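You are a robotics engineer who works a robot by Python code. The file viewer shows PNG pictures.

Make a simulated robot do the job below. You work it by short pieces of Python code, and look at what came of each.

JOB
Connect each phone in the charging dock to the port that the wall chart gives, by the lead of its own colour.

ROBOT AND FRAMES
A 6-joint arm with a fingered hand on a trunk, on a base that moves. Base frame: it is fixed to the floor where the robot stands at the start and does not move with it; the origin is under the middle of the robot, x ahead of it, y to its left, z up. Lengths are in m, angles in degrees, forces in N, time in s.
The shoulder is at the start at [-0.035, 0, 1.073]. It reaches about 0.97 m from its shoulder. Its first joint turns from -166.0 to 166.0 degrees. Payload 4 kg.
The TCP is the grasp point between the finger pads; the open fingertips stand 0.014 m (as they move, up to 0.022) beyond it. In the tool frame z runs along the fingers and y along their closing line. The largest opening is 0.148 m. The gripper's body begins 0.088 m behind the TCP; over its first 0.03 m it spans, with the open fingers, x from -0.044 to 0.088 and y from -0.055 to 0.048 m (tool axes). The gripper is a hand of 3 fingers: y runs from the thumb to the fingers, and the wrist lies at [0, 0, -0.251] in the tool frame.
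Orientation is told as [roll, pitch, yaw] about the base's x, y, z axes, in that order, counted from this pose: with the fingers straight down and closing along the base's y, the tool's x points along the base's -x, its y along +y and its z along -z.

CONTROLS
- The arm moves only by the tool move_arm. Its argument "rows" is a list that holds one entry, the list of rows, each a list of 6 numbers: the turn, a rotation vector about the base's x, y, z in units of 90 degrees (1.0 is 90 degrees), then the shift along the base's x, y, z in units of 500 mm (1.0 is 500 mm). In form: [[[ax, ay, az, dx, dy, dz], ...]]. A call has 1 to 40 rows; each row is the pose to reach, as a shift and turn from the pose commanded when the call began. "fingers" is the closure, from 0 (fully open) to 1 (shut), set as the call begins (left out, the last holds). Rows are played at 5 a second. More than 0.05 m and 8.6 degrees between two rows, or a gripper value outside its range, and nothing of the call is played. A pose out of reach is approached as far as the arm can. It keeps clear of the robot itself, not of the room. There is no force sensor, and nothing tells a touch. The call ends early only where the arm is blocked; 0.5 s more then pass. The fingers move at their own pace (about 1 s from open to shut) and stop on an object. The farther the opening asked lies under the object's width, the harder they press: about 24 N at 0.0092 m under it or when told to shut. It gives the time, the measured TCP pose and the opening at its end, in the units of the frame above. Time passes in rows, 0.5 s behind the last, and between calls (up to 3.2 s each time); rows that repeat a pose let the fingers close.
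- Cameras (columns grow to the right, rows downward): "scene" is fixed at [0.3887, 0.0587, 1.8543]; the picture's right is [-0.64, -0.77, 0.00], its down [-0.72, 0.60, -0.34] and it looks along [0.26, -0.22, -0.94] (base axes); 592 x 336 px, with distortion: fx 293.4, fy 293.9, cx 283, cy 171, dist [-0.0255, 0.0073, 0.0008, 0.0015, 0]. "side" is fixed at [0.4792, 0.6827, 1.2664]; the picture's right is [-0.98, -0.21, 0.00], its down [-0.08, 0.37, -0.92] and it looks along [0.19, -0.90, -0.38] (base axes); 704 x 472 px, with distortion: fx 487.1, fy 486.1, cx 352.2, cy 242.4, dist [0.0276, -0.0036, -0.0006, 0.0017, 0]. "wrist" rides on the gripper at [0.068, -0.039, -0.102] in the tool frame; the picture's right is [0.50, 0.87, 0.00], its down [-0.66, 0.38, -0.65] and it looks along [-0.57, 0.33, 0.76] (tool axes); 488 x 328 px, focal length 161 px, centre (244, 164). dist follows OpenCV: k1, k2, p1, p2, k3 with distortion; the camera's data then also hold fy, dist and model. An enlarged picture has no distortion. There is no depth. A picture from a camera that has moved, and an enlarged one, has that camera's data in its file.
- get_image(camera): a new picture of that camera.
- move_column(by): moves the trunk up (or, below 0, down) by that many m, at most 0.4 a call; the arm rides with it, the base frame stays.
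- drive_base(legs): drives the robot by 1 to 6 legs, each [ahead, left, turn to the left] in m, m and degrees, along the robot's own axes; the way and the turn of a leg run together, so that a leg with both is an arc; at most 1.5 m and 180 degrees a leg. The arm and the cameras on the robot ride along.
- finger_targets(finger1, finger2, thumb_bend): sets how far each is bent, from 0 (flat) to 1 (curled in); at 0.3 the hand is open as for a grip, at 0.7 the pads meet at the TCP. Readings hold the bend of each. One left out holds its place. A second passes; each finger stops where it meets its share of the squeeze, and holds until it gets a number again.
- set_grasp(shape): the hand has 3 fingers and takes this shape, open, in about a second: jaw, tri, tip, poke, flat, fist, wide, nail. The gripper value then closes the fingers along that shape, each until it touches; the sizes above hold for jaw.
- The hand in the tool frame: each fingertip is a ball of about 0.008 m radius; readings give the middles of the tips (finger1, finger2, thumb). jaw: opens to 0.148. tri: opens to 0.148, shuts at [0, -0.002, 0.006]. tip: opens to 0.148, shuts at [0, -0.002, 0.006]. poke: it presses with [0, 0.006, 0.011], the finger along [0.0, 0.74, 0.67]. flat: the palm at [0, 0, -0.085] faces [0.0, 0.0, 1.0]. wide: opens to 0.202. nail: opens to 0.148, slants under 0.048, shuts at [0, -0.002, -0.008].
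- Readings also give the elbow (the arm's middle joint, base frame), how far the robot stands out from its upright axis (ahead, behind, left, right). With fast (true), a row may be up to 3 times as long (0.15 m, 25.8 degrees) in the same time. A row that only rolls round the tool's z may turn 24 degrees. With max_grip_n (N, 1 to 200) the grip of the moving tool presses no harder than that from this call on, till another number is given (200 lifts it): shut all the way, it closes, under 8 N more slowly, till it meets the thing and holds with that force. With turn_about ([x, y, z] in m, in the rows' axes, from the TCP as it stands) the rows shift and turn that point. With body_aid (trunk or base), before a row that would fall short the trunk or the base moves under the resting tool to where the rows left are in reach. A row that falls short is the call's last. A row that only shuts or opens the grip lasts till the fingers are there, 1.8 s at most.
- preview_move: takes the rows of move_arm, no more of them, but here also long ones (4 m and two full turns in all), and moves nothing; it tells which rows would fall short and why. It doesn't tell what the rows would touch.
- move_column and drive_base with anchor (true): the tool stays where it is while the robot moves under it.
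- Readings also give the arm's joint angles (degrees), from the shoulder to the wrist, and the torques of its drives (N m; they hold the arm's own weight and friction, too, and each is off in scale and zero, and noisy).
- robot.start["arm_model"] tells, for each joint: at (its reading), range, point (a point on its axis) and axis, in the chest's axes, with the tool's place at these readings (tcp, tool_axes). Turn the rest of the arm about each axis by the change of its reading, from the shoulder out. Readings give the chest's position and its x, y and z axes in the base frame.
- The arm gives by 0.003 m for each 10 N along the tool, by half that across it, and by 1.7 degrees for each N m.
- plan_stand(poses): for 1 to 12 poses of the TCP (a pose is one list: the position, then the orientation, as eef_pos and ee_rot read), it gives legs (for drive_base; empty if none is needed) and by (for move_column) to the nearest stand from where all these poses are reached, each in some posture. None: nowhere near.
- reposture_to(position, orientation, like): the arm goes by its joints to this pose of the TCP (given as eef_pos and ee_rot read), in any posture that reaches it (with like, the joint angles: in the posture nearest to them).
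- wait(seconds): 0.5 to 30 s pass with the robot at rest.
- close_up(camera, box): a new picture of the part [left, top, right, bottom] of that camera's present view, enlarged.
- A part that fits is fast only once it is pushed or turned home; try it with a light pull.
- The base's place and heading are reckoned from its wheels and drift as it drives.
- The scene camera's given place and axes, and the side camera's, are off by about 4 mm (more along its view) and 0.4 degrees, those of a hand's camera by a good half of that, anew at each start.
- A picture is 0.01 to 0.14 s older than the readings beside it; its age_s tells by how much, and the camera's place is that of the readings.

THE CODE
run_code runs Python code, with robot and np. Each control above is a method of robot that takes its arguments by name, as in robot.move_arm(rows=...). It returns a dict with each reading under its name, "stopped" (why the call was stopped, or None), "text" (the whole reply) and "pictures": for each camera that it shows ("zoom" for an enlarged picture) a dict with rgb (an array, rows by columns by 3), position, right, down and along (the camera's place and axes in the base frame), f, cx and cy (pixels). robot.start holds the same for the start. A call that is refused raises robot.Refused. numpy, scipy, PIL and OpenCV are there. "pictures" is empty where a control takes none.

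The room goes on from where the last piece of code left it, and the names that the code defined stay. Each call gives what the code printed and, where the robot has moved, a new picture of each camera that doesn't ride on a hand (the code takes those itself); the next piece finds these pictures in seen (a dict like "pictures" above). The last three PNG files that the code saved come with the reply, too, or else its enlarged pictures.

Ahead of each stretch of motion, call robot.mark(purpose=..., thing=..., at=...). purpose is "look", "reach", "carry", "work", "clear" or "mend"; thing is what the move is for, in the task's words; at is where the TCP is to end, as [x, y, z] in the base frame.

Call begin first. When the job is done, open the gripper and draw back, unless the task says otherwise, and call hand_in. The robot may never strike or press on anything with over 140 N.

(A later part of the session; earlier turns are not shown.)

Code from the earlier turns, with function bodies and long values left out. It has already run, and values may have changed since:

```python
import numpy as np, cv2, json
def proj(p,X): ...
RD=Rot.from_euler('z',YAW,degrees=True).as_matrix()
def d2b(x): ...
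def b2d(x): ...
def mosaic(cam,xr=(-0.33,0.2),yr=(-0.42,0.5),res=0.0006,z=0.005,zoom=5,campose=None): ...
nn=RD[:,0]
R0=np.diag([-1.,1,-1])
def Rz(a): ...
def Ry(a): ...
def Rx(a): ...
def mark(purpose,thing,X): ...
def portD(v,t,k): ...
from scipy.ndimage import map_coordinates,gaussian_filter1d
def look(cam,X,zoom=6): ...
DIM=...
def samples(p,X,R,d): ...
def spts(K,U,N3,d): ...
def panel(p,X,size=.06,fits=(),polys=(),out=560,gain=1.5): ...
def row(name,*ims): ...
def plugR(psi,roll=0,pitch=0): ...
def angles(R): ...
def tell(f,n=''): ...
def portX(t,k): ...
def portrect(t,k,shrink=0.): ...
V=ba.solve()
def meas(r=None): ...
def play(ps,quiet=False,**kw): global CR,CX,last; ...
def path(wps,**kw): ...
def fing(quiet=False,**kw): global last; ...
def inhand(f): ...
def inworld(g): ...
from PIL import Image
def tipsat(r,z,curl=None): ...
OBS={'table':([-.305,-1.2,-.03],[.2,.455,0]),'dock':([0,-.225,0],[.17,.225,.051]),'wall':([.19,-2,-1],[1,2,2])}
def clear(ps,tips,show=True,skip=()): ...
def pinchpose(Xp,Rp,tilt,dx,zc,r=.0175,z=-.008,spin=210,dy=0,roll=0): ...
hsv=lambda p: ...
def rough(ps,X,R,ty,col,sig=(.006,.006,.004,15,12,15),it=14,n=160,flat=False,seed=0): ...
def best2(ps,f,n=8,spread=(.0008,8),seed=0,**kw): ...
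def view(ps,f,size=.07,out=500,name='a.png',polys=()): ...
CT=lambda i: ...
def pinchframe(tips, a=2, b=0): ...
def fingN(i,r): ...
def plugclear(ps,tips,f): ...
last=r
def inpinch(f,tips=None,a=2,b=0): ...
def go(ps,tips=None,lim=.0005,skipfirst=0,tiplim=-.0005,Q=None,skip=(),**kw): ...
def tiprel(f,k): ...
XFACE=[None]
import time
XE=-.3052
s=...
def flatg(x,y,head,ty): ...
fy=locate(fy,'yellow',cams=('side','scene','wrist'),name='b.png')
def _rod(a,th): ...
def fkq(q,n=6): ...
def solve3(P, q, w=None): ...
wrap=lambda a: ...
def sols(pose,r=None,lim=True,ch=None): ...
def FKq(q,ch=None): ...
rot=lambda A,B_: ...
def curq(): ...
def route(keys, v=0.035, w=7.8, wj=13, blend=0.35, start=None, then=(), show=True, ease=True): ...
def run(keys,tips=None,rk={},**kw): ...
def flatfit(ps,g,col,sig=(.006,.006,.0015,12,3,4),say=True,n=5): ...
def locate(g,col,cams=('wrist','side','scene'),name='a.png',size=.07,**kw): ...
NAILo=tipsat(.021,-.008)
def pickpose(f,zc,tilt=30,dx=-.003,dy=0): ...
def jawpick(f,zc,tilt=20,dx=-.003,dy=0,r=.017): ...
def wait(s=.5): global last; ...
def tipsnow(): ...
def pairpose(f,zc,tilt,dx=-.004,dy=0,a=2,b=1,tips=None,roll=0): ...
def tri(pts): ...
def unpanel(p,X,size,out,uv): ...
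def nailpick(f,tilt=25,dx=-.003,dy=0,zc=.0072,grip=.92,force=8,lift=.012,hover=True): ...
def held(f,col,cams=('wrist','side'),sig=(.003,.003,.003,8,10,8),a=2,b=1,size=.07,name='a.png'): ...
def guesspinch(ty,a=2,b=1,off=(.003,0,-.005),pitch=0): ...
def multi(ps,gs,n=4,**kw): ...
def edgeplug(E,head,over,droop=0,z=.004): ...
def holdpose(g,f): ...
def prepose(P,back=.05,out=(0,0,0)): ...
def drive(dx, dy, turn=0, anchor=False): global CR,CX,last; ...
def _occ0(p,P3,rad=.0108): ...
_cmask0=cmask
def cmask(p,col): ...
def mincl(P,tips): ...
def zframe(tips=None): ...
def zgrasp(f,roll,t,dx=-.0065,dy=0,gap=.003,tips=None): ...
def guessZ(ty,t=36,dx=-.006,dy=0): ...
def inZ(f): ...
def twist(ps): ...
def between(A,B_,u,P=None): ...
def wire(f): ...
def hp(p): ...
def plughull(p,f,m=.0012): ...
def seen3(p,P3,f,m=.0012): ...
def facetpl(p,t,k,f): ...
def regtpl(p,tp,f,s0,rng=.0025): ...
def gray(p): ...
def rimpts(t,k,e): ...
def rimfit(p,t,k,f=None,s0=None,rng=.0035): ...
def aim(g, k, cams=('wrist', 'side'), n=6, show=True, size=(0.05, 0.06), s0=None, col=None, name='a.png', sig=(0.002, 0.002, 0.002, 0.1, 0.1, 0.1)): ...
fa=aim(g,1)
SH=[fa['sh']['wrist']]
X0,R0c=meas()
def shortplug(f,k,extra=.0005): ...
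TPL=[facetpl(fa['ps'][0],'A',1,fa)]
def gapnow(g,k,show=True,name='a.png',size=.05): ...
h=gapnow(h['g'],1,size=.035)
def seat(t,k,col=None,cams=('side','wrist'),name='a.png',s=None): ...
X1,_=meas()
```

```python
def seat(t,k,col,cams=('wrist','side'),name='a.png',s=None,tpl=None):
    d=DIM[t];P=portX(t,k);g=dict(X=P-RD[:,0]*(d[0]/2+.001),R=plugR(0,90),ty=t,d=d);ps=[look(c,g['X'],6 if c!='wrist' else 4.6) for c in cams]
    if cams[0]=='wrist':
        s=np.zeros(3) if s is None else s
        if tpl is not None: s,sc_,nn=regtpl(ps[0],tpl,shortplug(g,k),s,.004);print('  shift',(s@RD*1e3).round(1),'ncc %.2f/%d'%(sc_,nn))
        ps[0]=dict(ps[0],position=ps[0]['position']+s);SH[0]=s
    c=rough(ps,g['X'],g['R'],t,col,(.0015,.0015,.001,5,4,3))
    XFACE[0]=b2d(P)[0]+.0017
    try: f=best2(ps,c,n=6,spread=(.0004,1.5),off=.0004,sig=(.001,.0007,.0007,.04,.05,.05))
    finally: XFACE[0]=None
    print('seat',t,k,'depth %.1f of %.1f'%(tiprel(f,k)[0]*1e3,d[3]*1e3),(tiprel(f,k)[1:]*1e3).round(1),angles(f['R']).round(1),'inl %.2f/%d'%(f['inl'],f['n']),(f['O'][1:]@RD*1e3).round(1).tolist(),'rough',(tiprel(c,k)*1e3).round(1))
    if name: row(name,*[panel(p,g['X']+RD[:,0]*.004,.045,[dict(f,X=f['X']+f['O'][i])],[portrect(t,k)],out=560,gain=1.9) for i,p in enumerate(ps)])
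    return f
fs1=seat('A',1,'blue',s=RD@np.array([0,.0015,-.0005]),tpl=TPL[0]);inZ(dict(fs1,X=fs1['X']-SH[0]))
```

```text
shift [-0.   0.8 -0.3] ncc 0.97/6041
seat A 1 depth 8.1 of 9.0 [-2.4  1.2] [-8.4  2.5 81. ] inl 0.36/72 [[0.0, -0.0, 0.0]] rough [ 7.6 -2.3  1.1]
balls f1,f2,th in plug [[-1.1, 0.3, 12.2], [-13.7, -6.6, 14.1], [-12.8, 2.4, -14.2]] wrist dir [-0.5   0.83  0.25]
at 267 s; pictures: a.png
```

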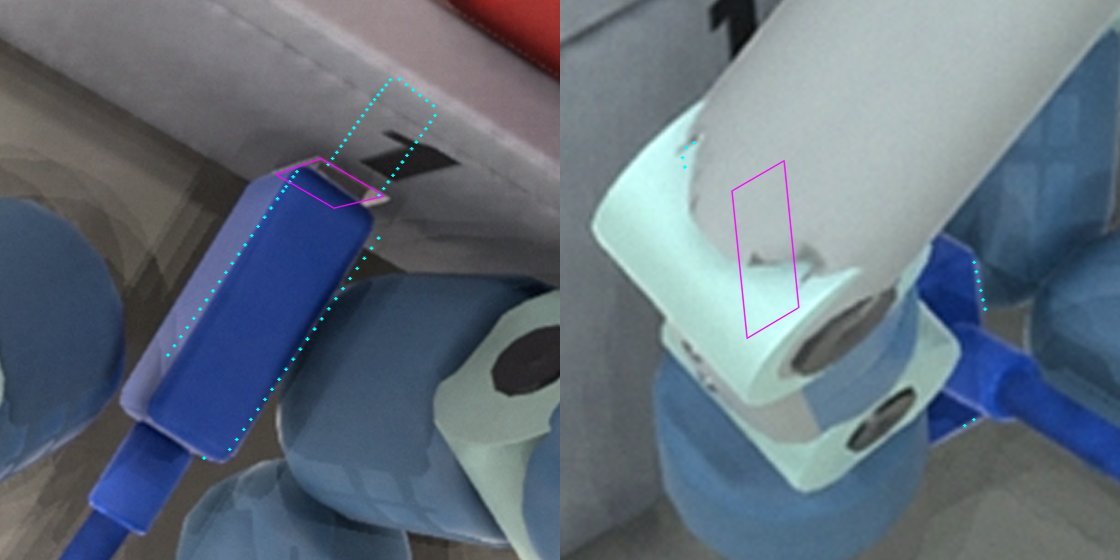

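```python
def cmask(p,col):
    if col=='blue':
        h,s,v=hsv(p);return (h>217)&(h<250)&(s>.24)
    return _cmask0(p,col)
COL=[None]
def feat(p):
    key='lab'+str(COL[0])
    if key not in p:
        g=cv2.GaussianBlur(p['rgb'].astype(np.float32)/255,(0,0),0.8);L=cv2.cvtColor(g,cv2.COLOR_RGB2Lab)*np.array([1,1.3,1.3],np.float32)
        p[key]=L
    return p[key]
def softmask(p,col):
    key='m'+col
    if key not in p: p[key]=cv2.GaussianBlur(cv2.medianBlur(cmask(p,col).astype(np.uint8)*255,3).astype(np.float32)/255,(0,0),1.2)
    return p[key]
def edges(p,q,N2,rng):
    ts=np.arange(-rng-1,rng+1.01,.5);G=q[:,None]+N2[:,None]*ts[None,:,None];lab=feat(p);Tn=N2[:,::-1]*[1,-1]
    I=sum(np.stack([map_coordinates(lab[...,c],[G[...,1]+k*Tn[:,1,None],G[...,0]+k*Tn[:,0,None]],order=1,mode='nearest') for c in range(3)],-1) for k in(-1.5,0,1.5))/3
    g=np.linalg.norm(I[:,2:]-I[:,:-2],axis=2);t=ts[1:-1];sc=g*np.exp(-.5*(t/(rng*.8))**2)
    if COL[0]:
        # an outline has no plug colour just outside it
        G2=q[:,None]+N2[:,None]*(t[None,:,None]+3.);mo=map_coordinates(softmask(p,COL[0]),[G2[...,1],G2[...,0]],order=1,mode='nearest');sc=sc*(1-.9*mo);g0=g;g=g*(1-.8*(mo>.7))
    j=np.clip(sc.argmax(1),1,len(t)-2);i=np.arange(len(q))
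    a,b,c=g[i,j-1],g[i,j],g[i,j+1];off=np.clip(.5*(a-c)/np.minimum(a-2*b+c,-1e-6),-1,1)
    H,W=lab.shape[:2];ins=(q[:,0]>3)&(q[:,0]<W-4)&(q[:,1]>3)&(q[:,1]<H-4)
    return t[j]+off*.5,np.clip(b/2.5,0,1)*(b>=a)*(b>=c)*ins
# do the outline normals point outward?
p=fa['ps'][0];K,U,N3,N2=samples(p,fa['X'],fa['R'],fa['d']);q=proj(p,fa['X']+spts(K,U,N3,fa['d'])@fa['R'].T);q2=proj(p,fa['X']+(spts(K,U,N3,fa['d'])+N3*.001)@fa['R'].T)
print('outward share',(((q2-q)*N2).sum(1)>0).mean())
COL[0]='blue'
fs1=seat('A',1,'blue',s=RD@np.array([0,.0008,-.0003]),tpl=TPL[0]);inZ(dict(fs1,X=fs1['X']-SH[0]))
```

```text
outward share 1.0
  shift [-0.   0.9 -0.3] ncc 0.97/6019
seat A 1 depth 7.6 of 9.0 [-0.   0.7] [-5.4  0.6 89.8] inl 0.70/69 [[0.2, 0.3, -0.1]] rough [7.5 0.1 1.2]
balls f1,f2,th in plug [[-1.1, 1.9, 13.1], [-13.7, -5.1, 15.4], [-11.3, -0.5, -13.9]] wrist dir [-0.54  0.84  0.1 ]
at 267 s; pictures: a.png
```

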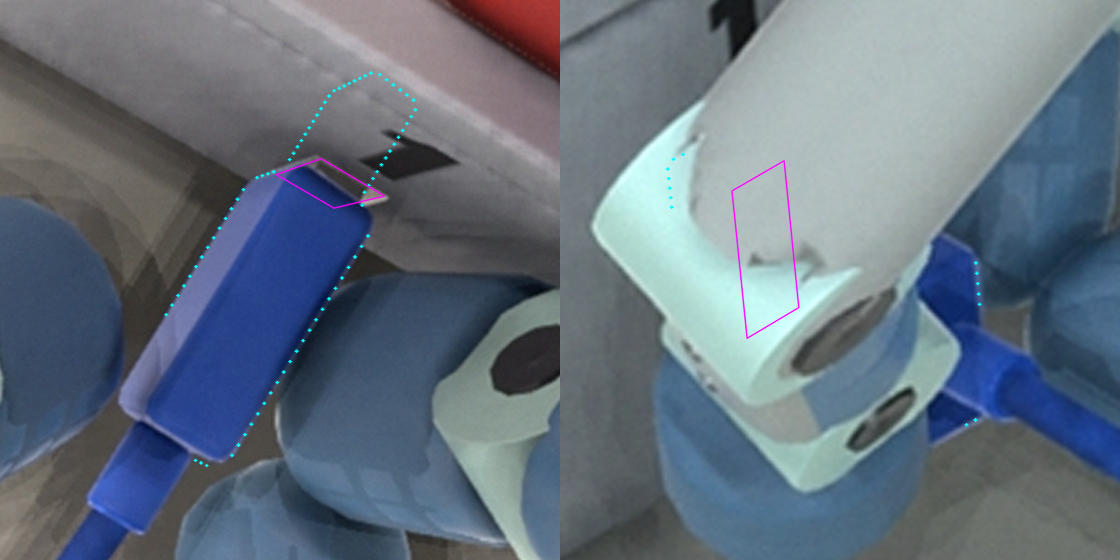

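```python
X1,_=meas()
r=play([(X1+RD@np.array([-.0025,.0018,0]),R0c)],quiet=True)
r=fing(thumb_bend=.70);tq0=last['joint torques']
X1,_=meas()
r=play([(X1+RD@np.array(d),R0c) for d in ([.002,.003,0],[.006,.0035,0],[.010,.0035,0])])
fs1=seat('A',1,'blue',s=RD@np.array([-.005,.0008,-.0008]),tpl=TPL[0]);inZ(dict(fs1,X=fs1['X']-SH[0]))
```

```text
t 268.7  D [-28.  181.4  22.6] read-cmd [ 0.8  0.4 -0.1] bend [0.68, 0.69, 0.7] tips [[8.2, 6.8, 6.6], [-8.3, 5.6, 6.4], [0.0, -10.8, 6.1]] F [ 0.2  1.6 -0.1]
t 269.7  D [-18.  184.9  22.6] read-cmd [-5.5  3.  -0.3] bend [0.7, 0.68, 0.7] tips [[5.7, 7.1, 6.6], [-9.9, 4.1, 6.3], [0.0, -10.8, 6.1]] F [-12.5  -1.5   1.6]
  shift [-5.5  0.5 -0.8] ncc 0.97/4235
seat A 1 depth 9.7 of 9.0 [0.3 0. ] [ 3.   1.9 87.3] inl 0.59/44 [[0.0, 0.1, -0.1]] rough [ 8.7  0.2 -0.1]
balls f1,f2,th in plug [[-4.5, 1.6, 9.6], [-17.9, -6.1, 5.9], [-9.4, 0.3, -8.5]] wrist dir [-0.53  0.85  0.05]
at 270 s; pictures: scene, side, a.png
```

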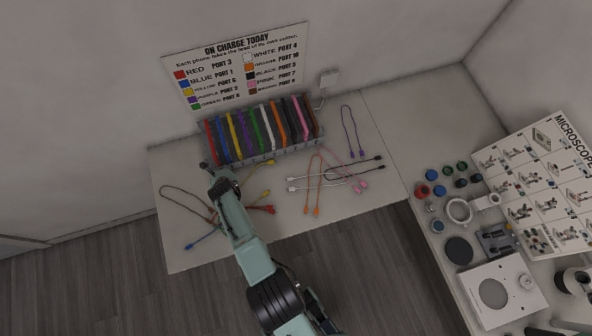

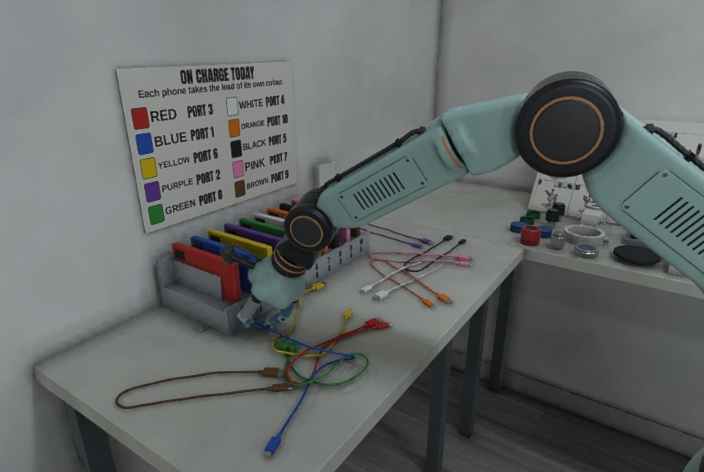

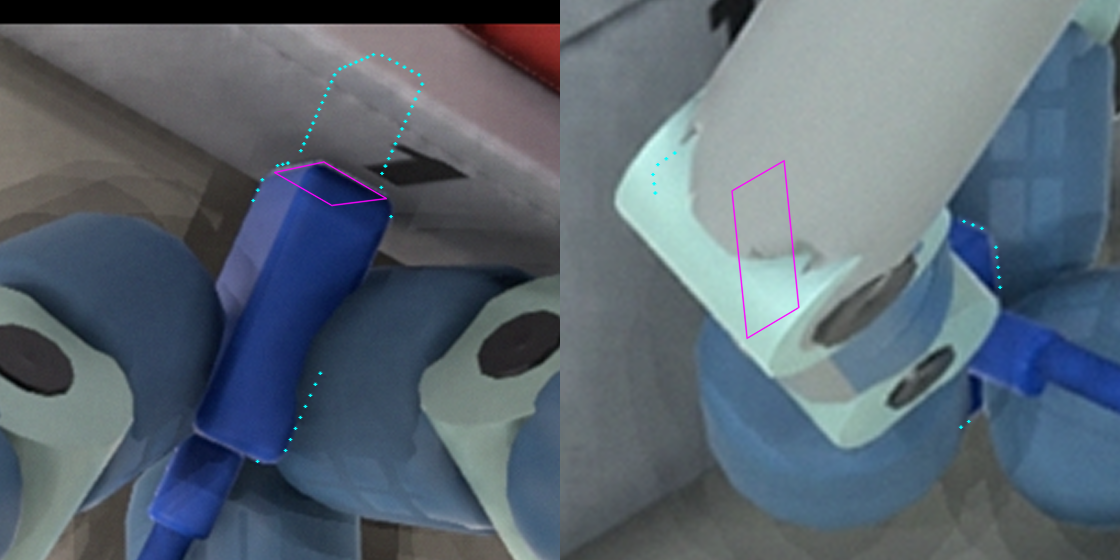

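```python
X1,_=meas()
mark('clear','blue lead, large plug',X1+RD@np.array([-.03,0,.04]))
r=play([(X1+RD@np.array([-.006,-.002,0]),R0c)])
r=fing(finger1=.675,finger2=.665,thumb_bend=.62)
X1,_=meas()
r=play(path([(X1+RD@np.array([-.004,-.003,.003]),R0c),(X1+RD@np.array([-.022,-.003,.035]),R0c)],v=.012,blend=.15))
fs1=seat('A',1,'blue',cams=('side','wrist'))
```

```text
t 270.4  D [-24.  182.9  22.6] read-cmd [-1.4  1.7 -0.5] bend [0.68, 0.69, 0.7] tips [[7.9, 7.8, 7.9], [-7.1, 7.2, 7.1], [-0.3, -10.3, 6.4]] F [-3.8  0.5  1.8]
t 271.6  D [-24.  182.9  22.6] read-cmd [-1.7  1.5  0. ] bend [0.68, 0.66, 0.61] tips [[11.5, 6.4, 6.1], [-10.0, 8.2, 7.7], [-0.6, -24.4, 6.4]] F [-1.9 -1.8  1.9]
t 273.2  D [-46.  179.9  57.6] read-cmd [ 0.2  1.2 -2. ] bend [0.67, 0.66, 0.62] tips [[11.9, 7.5, 6.2], [-12.8, 8.7, 5.5], [-0.2, -22.9, 6.2]] F [-0.5 -1.9  1. ]
seat A 1 depth 9.2 of 9.0 [-1.3 -1.1] [-0.5 -2.2 89. ] inl 0.67/99 [[0.0, -0.2, 0.1]] rough [ 9.4 -1.2 -0.5]
at 273 s; pictures: scene, side, a.png
```

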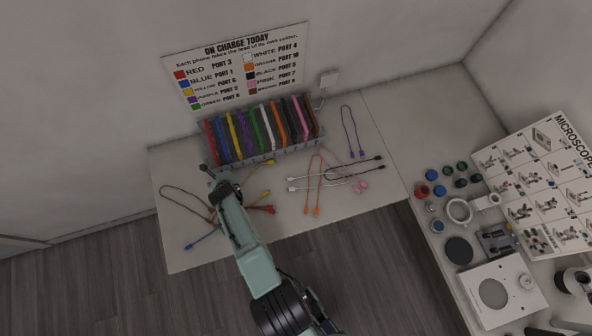

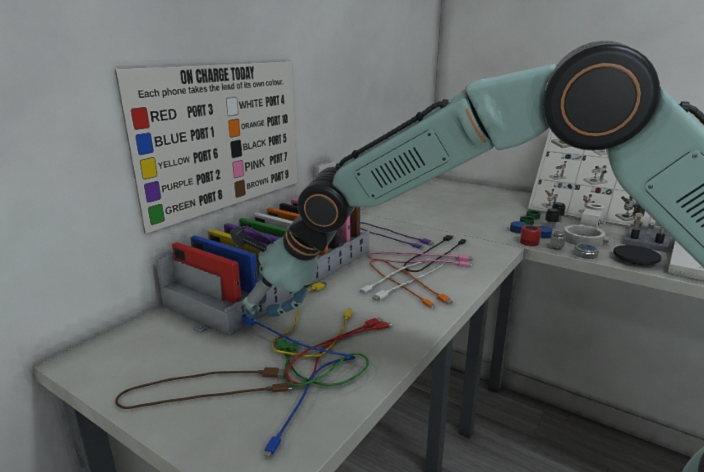

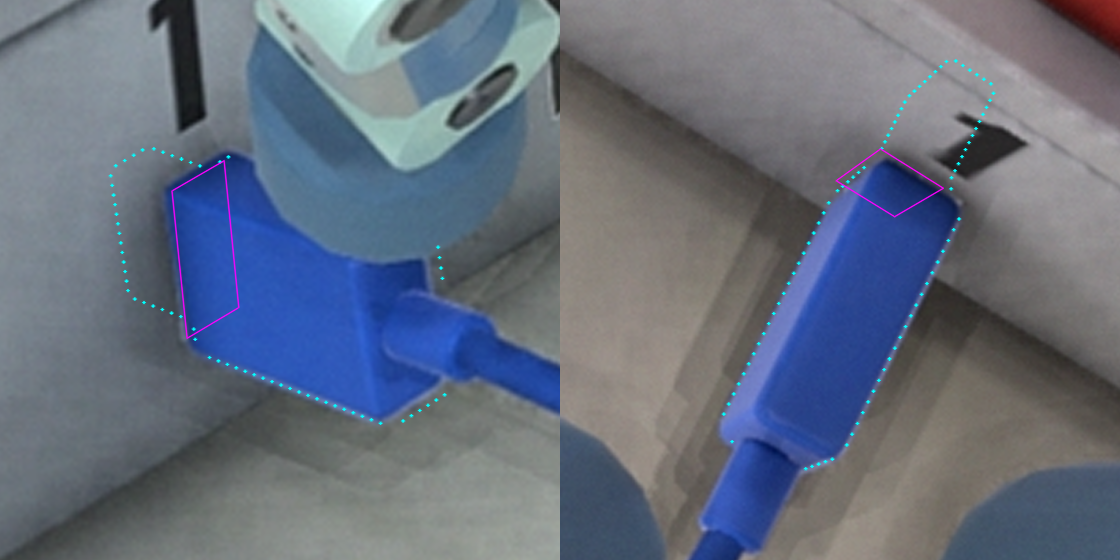

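```python
DONE={('A',1):'blue'}
def addobs(t,k):
    c=portD(V,t,k);d=DIM[t];OBS[f'pl{t}{k}']=([c[0]-d[0]-.008,c[1]-d[2]/2,c[2]-d[1]/2],[c[0],c[1]+d[2]/2,c[2]+d[1]/2])
addobs('A',1)
def maps(xr=(-0.35,0.06),yr=(-0.44,0.47),res=0.00062,cams=('scene','side')):
    for c,n in zip(cams,('a.png','b.png')): Image.fromarray(mosaic(c,xr=xr,yr=yr,res=res)).save(n)
maps();print(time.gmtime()[3:6])
```

```text
(8, 20, 28)
at 273 s; pictures: a.png, b.png
```

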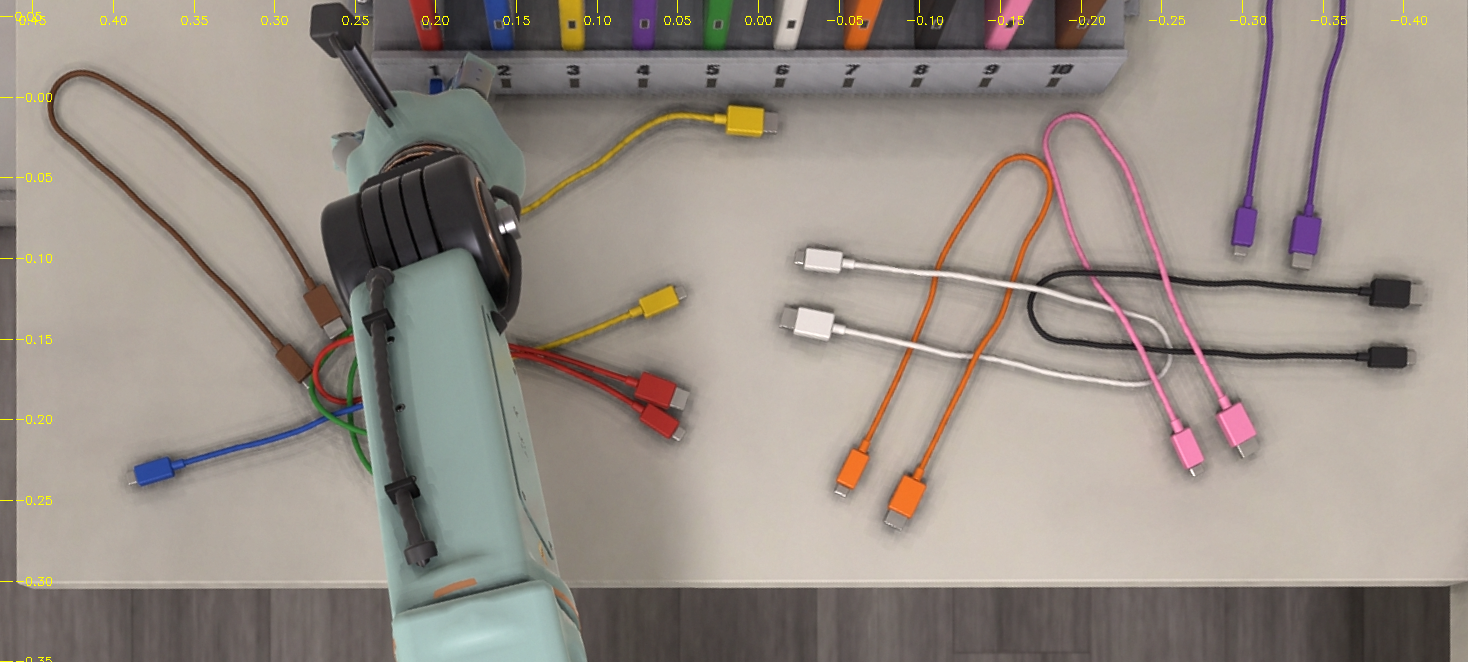

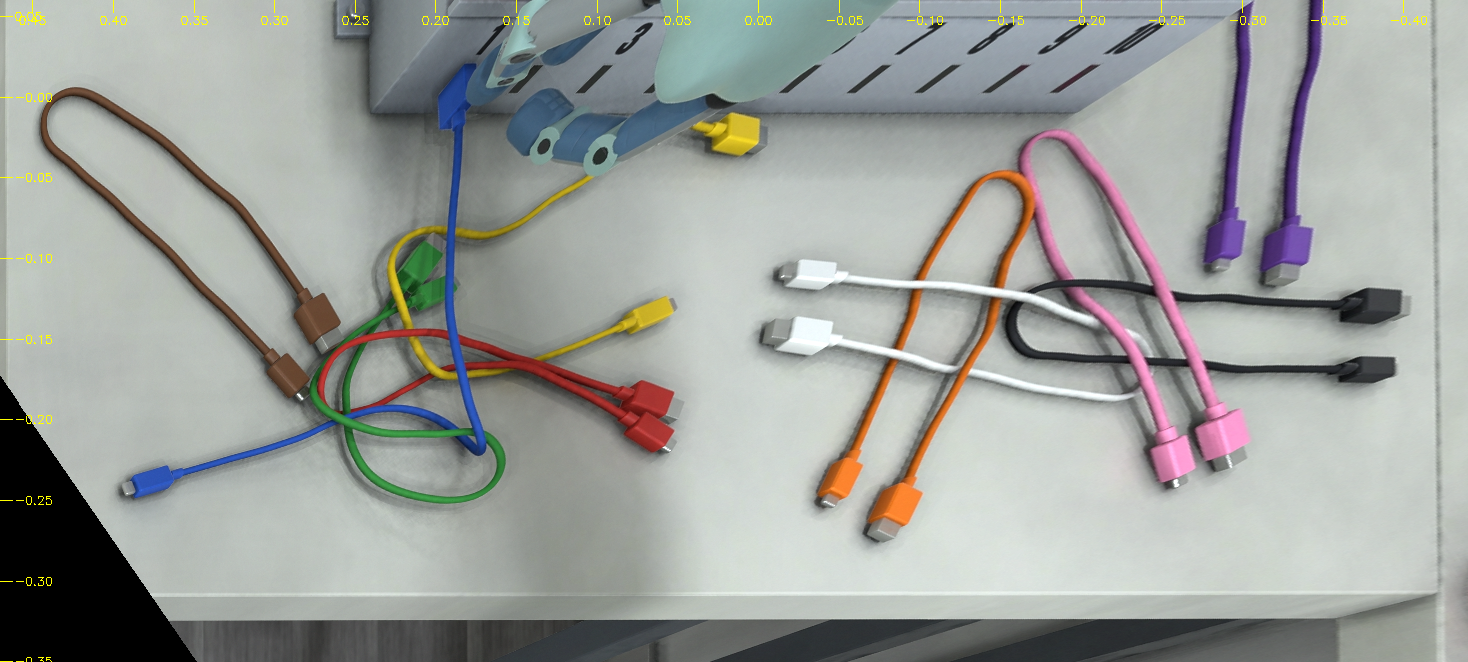

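```python
COL[0]='yellow'
fy=locate(fy,'yellow',cams=('side','scene'),name='a.png')
TH=[fingN(0,.0225),CT(1),np.array([0,-.018,-.0012])]
def hookpose(P,t,roll=-10,head=0): R=RD@Rz(head)@Rx(-roll)@Ry(-t)@Rz(150)@R0;return d2b(P)-R@TH[0],R
c=b2d(fy['X']);yh=c[1]+.0185
for t in (40,45,50):
    P=hookpose([-.0097,yh,.012],t);print(t,[(b2d(P[0]+P[1]@a)*1e3).round().tolist() for a in TH]);clear([P],TH)
print([q.round() for q in sols(P)],curq())
```

```text
yellow pos mm [-18.3  -0.7   5.3] head,pitch,roll [-92.4  -6.7  -0.7] sd [0.84 0.7  0.44 0.71 0.36 0.48] inl 0.85/131
   offsets [[0.2, 0.3, 0.0]] inl [0.85, 0.54]
40 [[-10.0, 18.0, 12.0], [-40.0, 30.0, 56.0], [-16.0, 52.0, 22.0]]
table:11.7 f2L0@0 | table:-1.4 nail1@0 | dock:3.0 f1L1@0 | dock:-0.9 nail1@0 | ph4:13.3 f3L1@0 | ph4:13.8 f3L2@0
45 [[-10.0, 18.0, 12.0], [-43.0, 30.0, 54.0], [-16.0, 52.0, 22.0]]
table:6.4 f2L0@0 | table:-1.0 nail1@0 | dock:4.3 f1L1@0 | dock:-1.5 nail1@0 | ph4:15.0 f3L1@0 | ph4:15.5 f3L2@0
50 [[-10.0, 18.0, 12.0], [-46.0, 31.0, 50.0], [-17.0, 52.0, 21.0]]
table:1.1 f2L0@0 | table:-0.6 nail1@0 | dock:5.7 f1L1@0 | dock:-2.0 nail1@0 | ph4:16.7 f3L1@0 | ph4:17.2 f3L2@0
[array([ 26.,  32.,  96., 129.,  15.,   0.])] [  9.4246  27.7731  82.2615  -7.3302  24.8282 107.34  ]
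at 273 s; pictures: a.png
```

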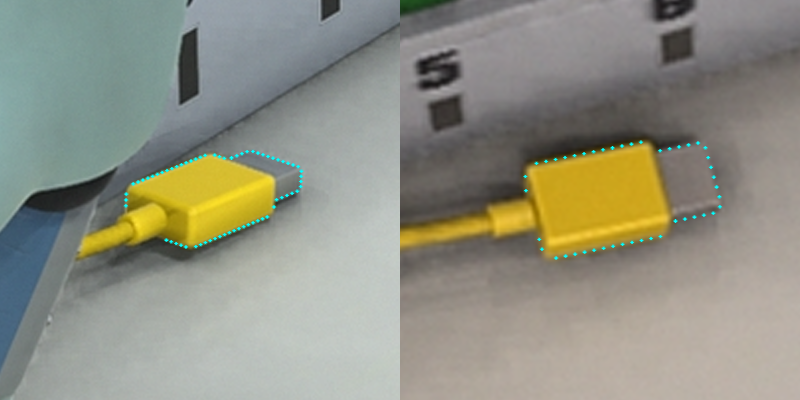

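```python
endP=hookpose([-.088,.020,.0118],30,-8)
mark('mend','yellow lead, large plug',endP[0])
r=fing(finger1=.625,finger2=1.0,thumb_bend=.61,quiet=True)
run([hookpose([-.030,.06,.05],38,-8),hookpose([-.0105,yh+.001,.032],38,-8)],tips=TH,rk=dict(v=.03),tiplim=-.002)
TH=tipsnow();tq0=last['joint torques']
p=look('wrist',fy['X'],3.5);f=best2([p],fy,n=4,sig=(.002,.002,.0006,.04,.04,.04));tell(f)
s,sc_,nn=rimfit(look('wrist',portX('A',5),4.6),'A',5);print((s@RD*1e3).round(1),sc_,nn)
row('a.png',panel(p,fy['X'],.09,[f],out=600),panel(look('side',fy['X'],5),fy['X'],.09,out=600))
```

```text
rows 9 keys [[-7, 25, 107], [35, 16, 94], [43, 18, 84]] later []
table:18.5 nail1@8 | dock:3.2 f1L1@8 | dock:0.2 nail1@8 | ph5:12.5 f1L1@8 | ph5:10.5 f1L2@8 | plA1:24.4 nail3@0
t 276.5  D [-23.1  38.4  32.5] read-cmd [-1.4  0.5 -1.7] bend [0.62, 1.0, 0.62] tips [[19.8, 11.0, 5.5], [18.0, -9.9, -45.2], [0.2, -16.1, -1.7]] F [-3.2 -1.8  2.1]
 pos mm [-18.5  -1.4   5.3] head,pitch,roll [-92.8  -6.7  -0.8] sd [0.27 0.22 0.6  2.29 2.29 1.71] inl 0.83/12
Traceback (most recent call last):
  File "code249", line 7, in <module>
    s,sc_,nn=rimfit(look('wrist',portX('A',5),4.6),'A',5);print((s@RD*1e3).round(1),sc_,nn)
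                                                                 ~^~~
ValueError: matmul: Input operand 0 does not have enough dimensions (has 0, gufunc core with signature (n?,k),(k,m?)->(n?,m?) requires 1)
at 277 s; pictures: scene, side, 769_zoom.png, 770_zoom.png
```

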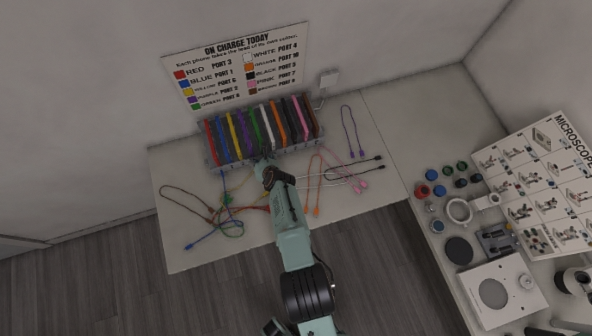

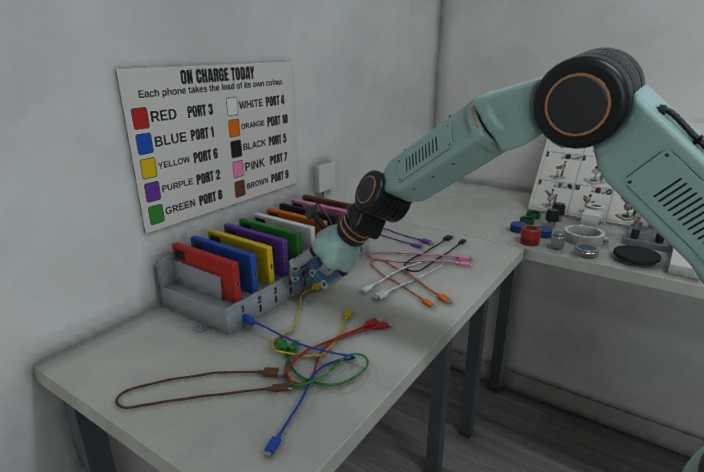

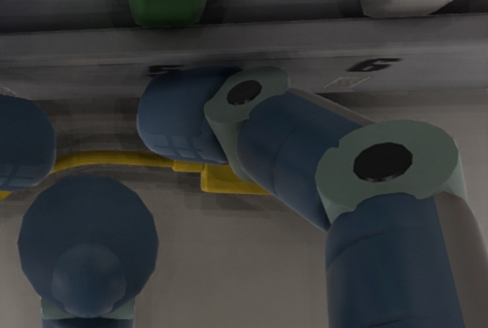

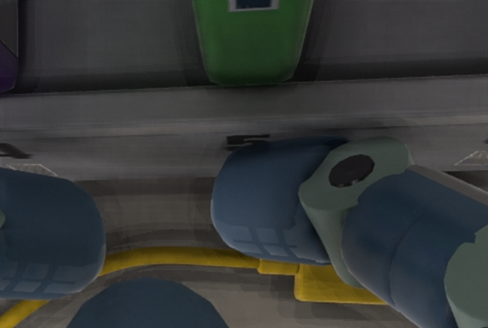

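```python
run([hookpose([-.0098,yh+.001,.0112],38,-8),hookpose([-.03,yh+.001,.0112],36,-8),endP],tips=TH,rk=dict(v=.012,blend=.1),tiplim=-.003)
g=flatg(-.085,0,-70,'A')
row('a.png',*[panel(look(c,g['X'],3 if c=='wrist' else 4),g['X'],.14,out=500) for c in ('wrist','side','scene')])
```

```text
rows 11 keys [[43, 18, 84], [48, 17, 79], [46, 18, 80], [40, 21, 85]] later []
table:12.9 f2L0@2 | table:-2.3 nail1@3 | dock:3.0 f1L1@1 | dock:-0.3 nail1@1 | ph5:12.7 f1L1@0 | ph5:11.3 f1L2@0
t 279.0  D [-100.7   39.4   14.1] read-cmd [-0.6  3.2 -1. ] bend [0.62, 1.0, 0.62] tips [[19.8, 11.0, 5.5], [18.0, -9.9, -45.2], [0.2, -16.1, -1.7]] F [-1.  -0.8  3.3]
at 279 s; pictures: scene, side, a.png
```

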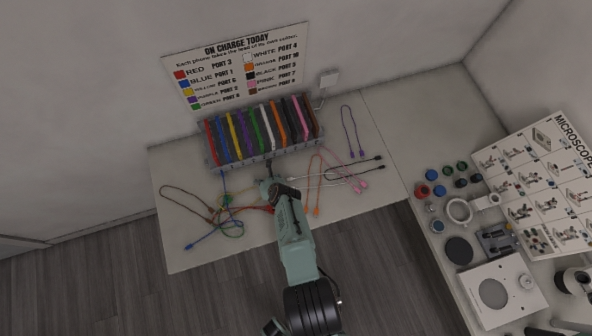

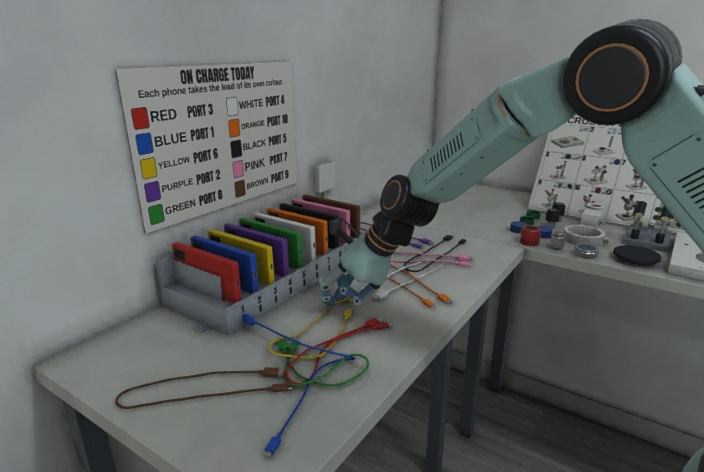

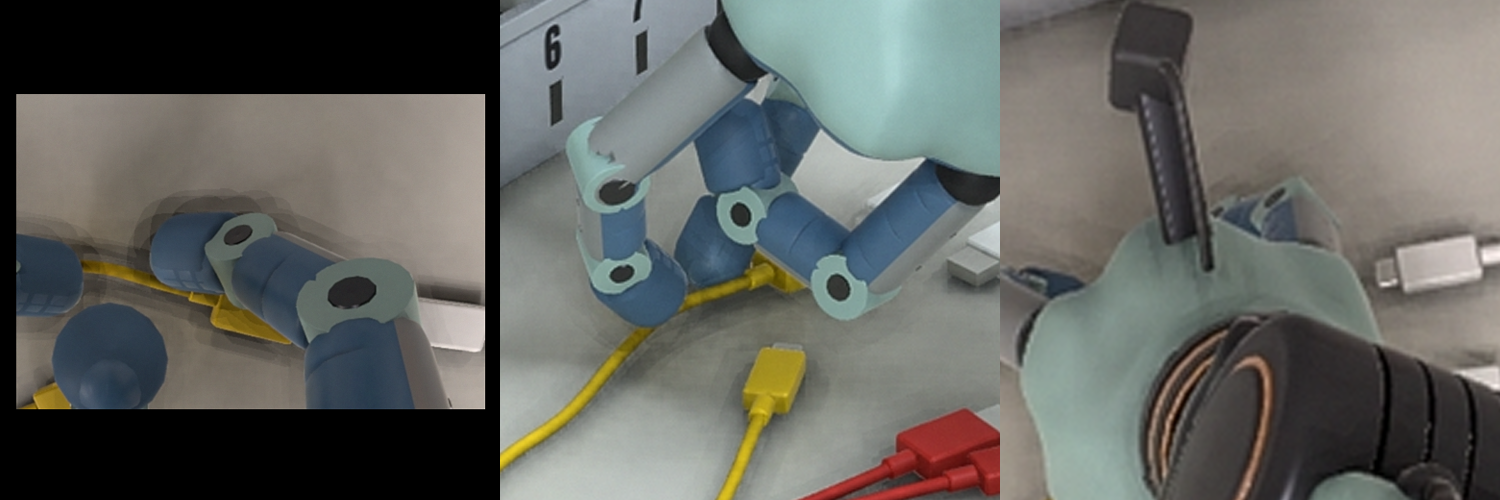

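```python
X0,R0c=meas()
run([(X0+RD@np.array([.004,.01,.035]),R0c)],rk=dict(v=.02,show=False),tiplim=-.003,quiet=True)
fy=locate(flatg(-.1,0,-105,'A'),'yellow',cams=('wrist','side'),size=.1)
showbr=lambda n,P:print(n,[b.round().astype(int).tolist() for b in sols(P,lim=False)])
showbr('pick',pickpose(fy,.007,25));clear([pickpose(fy,.007,25)],NAILo)
fc=edgeplug((XE,.385),135,.034);showbr('place',pinchpose(fc['X'],plugR(135),25,-.003,.007,r=.0225));print(curq())
```

```text
table:25.1 f1L1@0 | table:7.5 nail1@0
yellow pos mm [-101.1    1.5    5.7] head,pitch,roll [-113.3   -8.6   -1.1] sd [1.04 0.19 0.95 0.6  0.4  0.88] inl 0.79/96
   offsets [[-0.1, -0.1, 0.0]] inl [0.79, 0.36]
pick [[19, 50, 45, -18, 85, -179], [19, 50, 45, 162, -85, 1]]
table:1.6 f3L1@0 | table:-3.4 nail3@0 | dock:29.6 f3L0@0 | ph6:21.6 cam@0
place [[-10, 30, 85, 25, 61, -57], [-10, 30, 85, -155, -61, 123]]
[25.5182 21.6544 95.6956 32.4998 24.6071 94.0984]
at 280 s; pictures: scene, side, a.png
```

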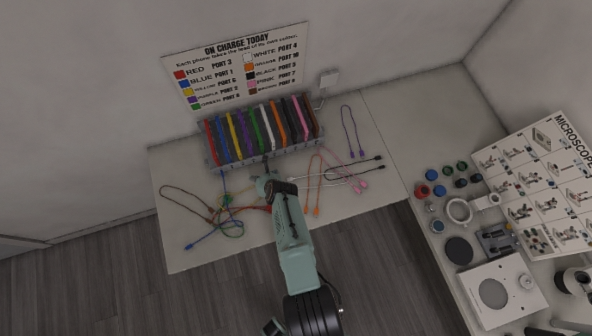

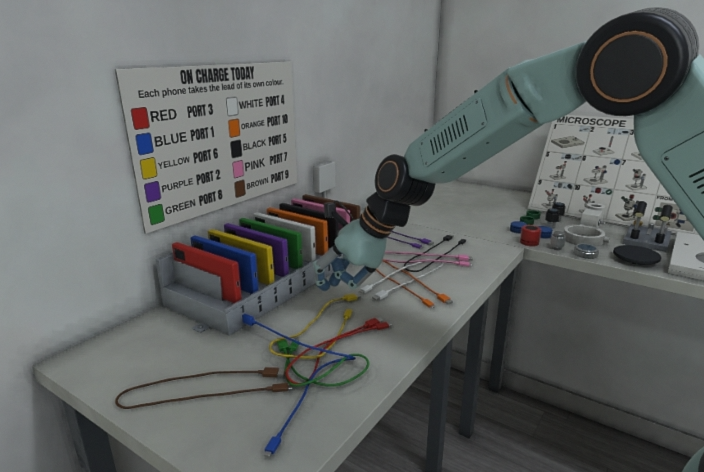

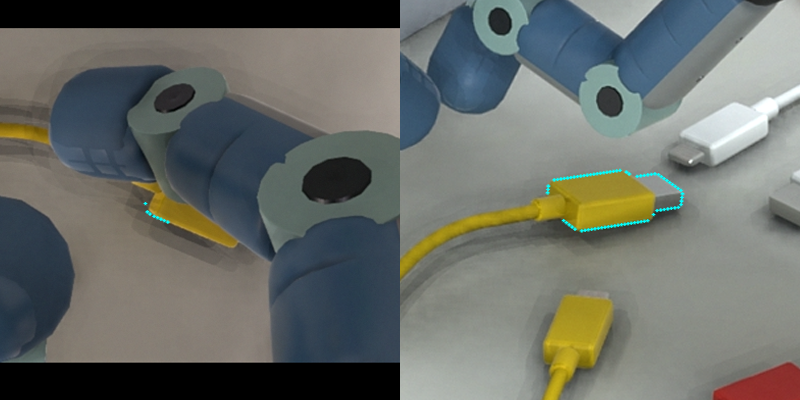

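```python
def pickpose(f,zc,tilt=25,dx=-.003,dy=0,dh=0):
    P=f['X']+plugR(angles(f['R'])[0])@np.array([dx,dy,0]);return pinchpose(P,plugR(angles(f['R'])[0]+dh),tilt,0,zc,r=.0225)
def nailpick(f,tilt=25,dx=-.003,dy=0,dh=0,zc=.0074,grip=.92,force=8,lift=.012):
    k=[pickpose(f,.017,tilt,dx,dy,dh),pickpose(f,.0098,tilt,dx,dy,dh)]
    run(k,tips=NAILo,rk=dict(v=.007,show=False,blend=.15),tiplim=-.008,lim=-.003,quiet=True)
    P=pickpose(f,zc,tilt,dx,dy,dh);r=play([P]*3,fingers=grip,max_grip_n=force)
    if lift: r=play(path([(P[0]+np.array([0,0,lift]),P[1])],v=.005))
    print('chord',np.linalg.norm(tipsnow()[2]-tipsnow()[1]).round(4))
mark('reach','yellow lead, large plug',pickpose(fy,.007,25,dh=-16)[0])
hv=pickpose(fy,.024,25,dh=-16)
run([(hv[0]+np.array([0,0,.02]),hv[1]),hv],tips=tipsat(.025,0),fingers=.81,max_grip_n=200)
fy=locate(fy,'yellow',cams=('wrist','side'),size=.09);inpinch(fy,a=2,b=1)
```

```text
Traceback (most recent call last):
  File "code252", line 11, in <module>
    run([(hv[0]+np.array([0,0,.02]),hv[1]),hv],tips=tipsat(.025,0),fingers=.81,max_grip_n=200)
    ~~~^^^^^^^^^^^^^^^^^^^^^^^^^^^^^^^^^^^^^^^^^^^^^^^^^^^^^^^^^^^^^^^^^^^^^^^^^^^^^^^^^^^^^^^
  File "code194", line 68, in run
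    ps,Q=route(keys,**rk);return go(ps,tips=tips,Q=Q,**kw)
         ~~~~~^^^^^^^^^^^
  File "code194", line 43, in route
    if not c: raise RuntimeError(f'key {i} out of reach {[b.round().tolist() for b in sols((list(keys)+list(then))[i],lim=False)]}')
              ^^^^^^^^^^^^^^^^^^^^^^^^^^^^^^^^^^^^^^^^^^^^^^^^^^^^^^^^^^^^^^^^^^^^^^^^^^^^^^^^^^^^^^^^^^^^^^^^^^^^^^^^^^^^^^^^^^^^^^
RuntimeError: key 0 out of reach [[20.0, 57.0, 25.0, -15.0, 103.0, -170.0], [20.0, 57.0, 25.0, 165.0, -103.0, 10.0]]
at 280 s; pictures: none, as the robot has not moved
```

```python
kw=dict(tilt=25,dx=.0015,dh=180)
hv=pickpose(fy,.024,**kw)
mark('reach','yellow lead, large plug',pickpose(fy,.007,**kw)[0])
run([(hv[0]+np.array([0,0,.02]),hv[1]),hv],tips=tipsat(.025,0),fingers=.81,max_grip_n=200)
fy=locate(fy,'yellow',cams=('wrist','side'),size=.09);inpinch(fy,a=2,b=1)
fwC=flatg(-.101,-.041,87,'C');fwA=flatg(-.141,-.034,84,'A')
print([plugclear([pickpose(fy,.0095,**kw)],NAILo,o) for o in (fwC,fwA,flatg(-.124,.06,-70,'C'))])
```

```text
rows 19 keys [[32, 25, 94], [36, 64, -35], [36, 62, -36]] later []
table:14.2 f3L1@18 | table:4.0 nail3@18
t 284.3  D [-96.3  12.6  21.5] read-cmd [-1.2 -1.  -1.3] bend [0.67, 0.67, 0.56] tips [[19.5, 11.1, -7.8], [-18.7, 11.3, -8.3], [0.2, -21.9, -7.6]] F [ 2.  -0.8 -2.9]
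yellow pos mm [-100.1    1.6    5.2] head,pitch,roll [-112.5   -8.7   -0.5] sd [0.1  0.22 0.35 0.7  0.58 0.39] inl 0.81/140
   offsets [[-0.7, -0.6, 0.2]] inl [0.81, 0.72]
balls in plug frame [[-1.8, -20.1, 18.4], [-1.2, 18.1, 19.5]] wrist dir [ 0.28 -0.01  0.96]
[(np.float64(0.0091), 'f2L2', 0), (np.float64(0.0079), 'f3L1', 0), (np.float64(0.0224), 'nail1', 0)]
at 284 s; pictures: scene, side, a.png
```

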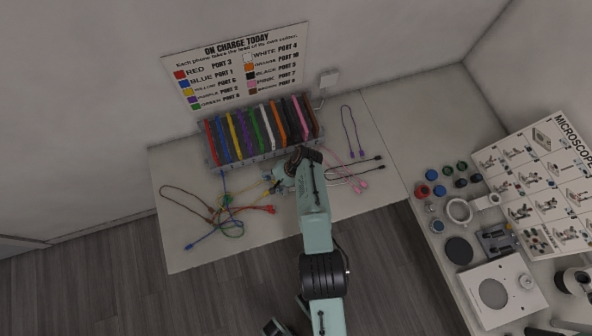

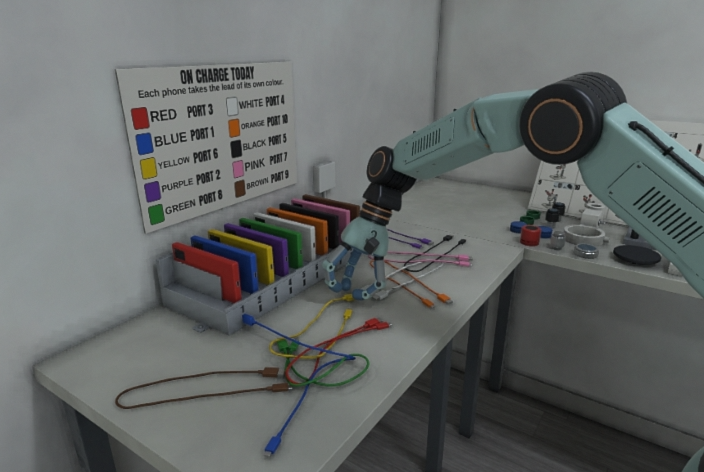

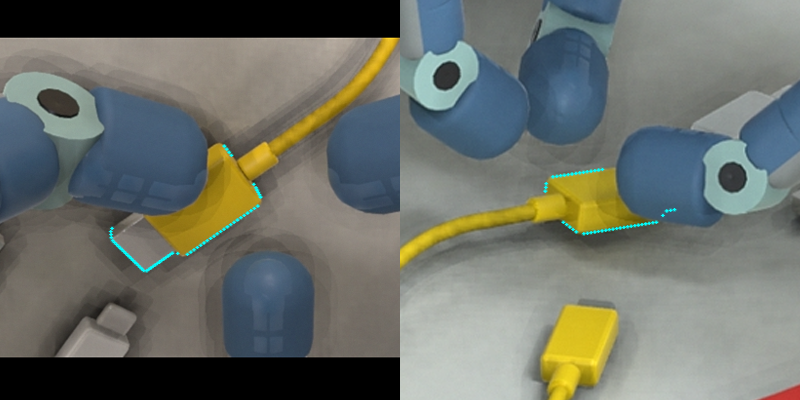

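```python
nailpick(fy,**kw)
def guesspinch(ty,rev=False,off=(.002,0,-.005),pitch=0):
    tps=tipsnow();o,Fp=pinchframe(tps,2,1);X,R=meas();y=R@Fp[:,1]*(-1 if rev else 1);x=np.cross(y,[0,0,1]);x/=np.linalg.norm(x);Rp=np.c_[x,y,np.cross(x,y)]@Ry(-pitch)
    return dict(X=X+R@o+Rp@np.array(off),R=Rp,ty=ty,d=DIM[ty])
def heldfit(ty,col,rev=False,cams=('wrist','side'),name='a.png',off=(.002,0,-.005)):
    COL[0]=col;g=guesspinch(ty,rev,off);ps=[look(c,g['X'],4 if c=='wrist' else 6) for c in cams]
    c=rough(ps,g['X'],g['R'],ty,col,(.002,.002,.002,5,9,5));h=multi(ps,[c,g]);tell(h,'held');inpinch(h,a=2,b=1);view(ps,h,.07,out=420,name=name);return h
h=heldfit('A','yellow',True)
```

```text
table:4.4 f3L1@3 | table:-0.6 nail3@3
t 286.3  D [-95.5  12.8   4.9] read-cmd [-0.5  1.4 -0.9] bend [0.72, 0.71, 0.59] tips [[11.5, 7.0, -9.6], [-12.4, 8.3, -8.0], [0.0, -15.0, -7.2]] F [ 2.5 -0.8 -2. ]
t 287.5  D [-95.5  12.8  16.9] read-cmd [ 0.3  0.1 -0.8] bend [0.72, 0.71, 0.59] tips [[11.5, 7.0, -9.6], [-12.4, 8.3, -8.0], [0.0, -15.0, -7.2]] F [ 2.7 -0.5 -3.9]
chord 0.0264
held pos mm [-99.5   1.7  17.8] head,pitch,roll [-111.9   -5.2    1.1] sd [0.14 0.27 0.42 1.66 0.73 0.53] inl 0.74/102
balls in plug frame [[-2.2, -13.5, 2.5], [-2.6, 12.9, 3.1]] wrist dir [0.34 0.01 0.94]
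at 288 s; pictures: scene, side, a.png
```

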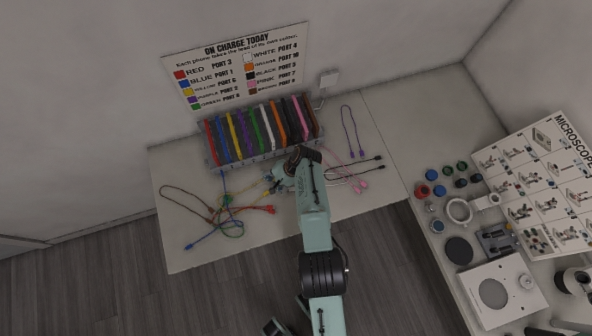

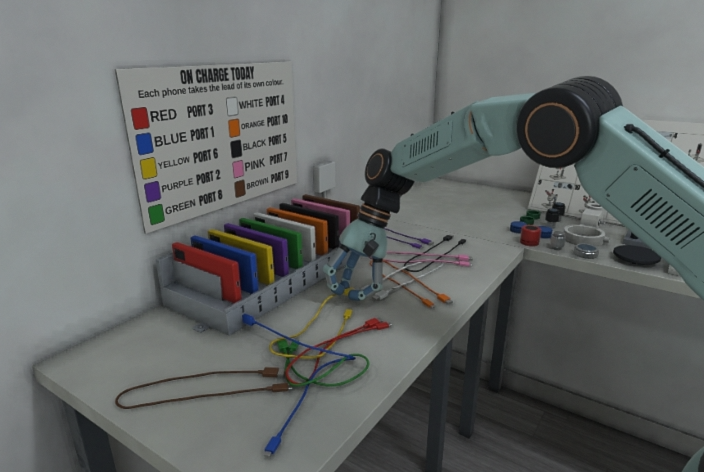

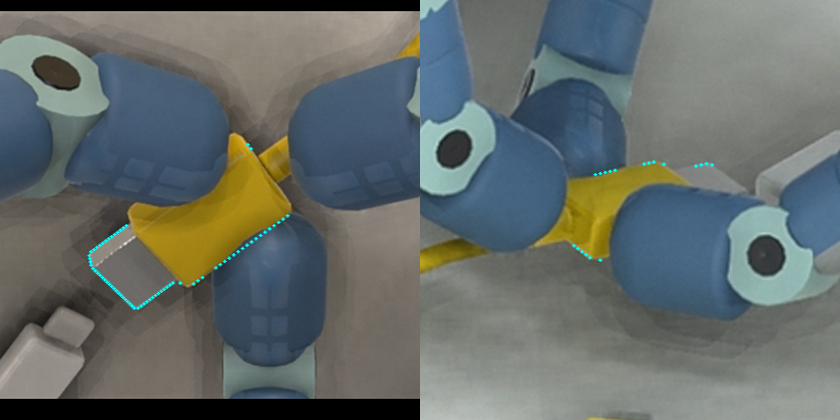

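```python
def plugat(x,y,z,head,ty='A',pitch=0): return dict(X=d2b([x,y,z]),R=plugR(head,0,pitch),ty=ty,d=DIM[ty])
def edgeplug(E,head,over,droop=0,z=.004,ty='A'):
    R=plugR(head,0,-droop);return dict(X=d2b([E[0],E[1],z])+R[:,0]*over,R=R,ty=ty,d=DIM[ty])
def toedge(g,E,head,via,over=.031,extra=.010,col='',play_=True):
    t=g['ty'];k=[holdpose(g,plugat(*v,t)) for v in via]+[holdpose(g,edgeplug(E,head,over+extra,z=.013,ty=t)),holdpose(g,edgeplug(E,head,over,z=.0075,ty=t))]
    ps,Q=route(k,v=.028,blend=.2);print(twist(ps))
    if play_: mark('carry',f"{col} lead, {'large' if t=='A' else 'small'} plug",k[-1][0]);go(ps,Q=Q,tiplim=-.003,skipfirst=1)
    return ps,Q
gy=inhand(h);E=(XE,.372)
toedge(gy,E,139,[(-.135,.03,.05,228),(-.225,.17,.06,180),(-.28,.33,.035,145)],col='yellow')
Xv=edgeplug(E,139,.0)['X'];row('a.png',panel(look('wrist',Xv,2),Xv,.2,out=600),panel(look('side',d2b([-.17,.25,0]),2),d2b([-.17,.25,0]),.36,out=600))
```

```text
rows 33 keys [[36, 62, -37], [30, 52, -12], [-6, 31, 82], [150, -50, -25], [148, -55, -9], [148, -54, -10]] later []
(109, 142)
table:8.9 f3L1@31 | table:6.6 nail3@31
t 294.7  D [-319.5  385.1    5.5] read-cmd [-0.6  1.6  0.2] bend [0.73, 0.71, 0.59] tips [[10.8, 5.3, -8.6], [-12.6, 8.0, -8.2], [0.6, -15.1, -9.3]] F [-2.3 -0.6  4. ]
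at 295 s; pictures: scene, side, a.png
```

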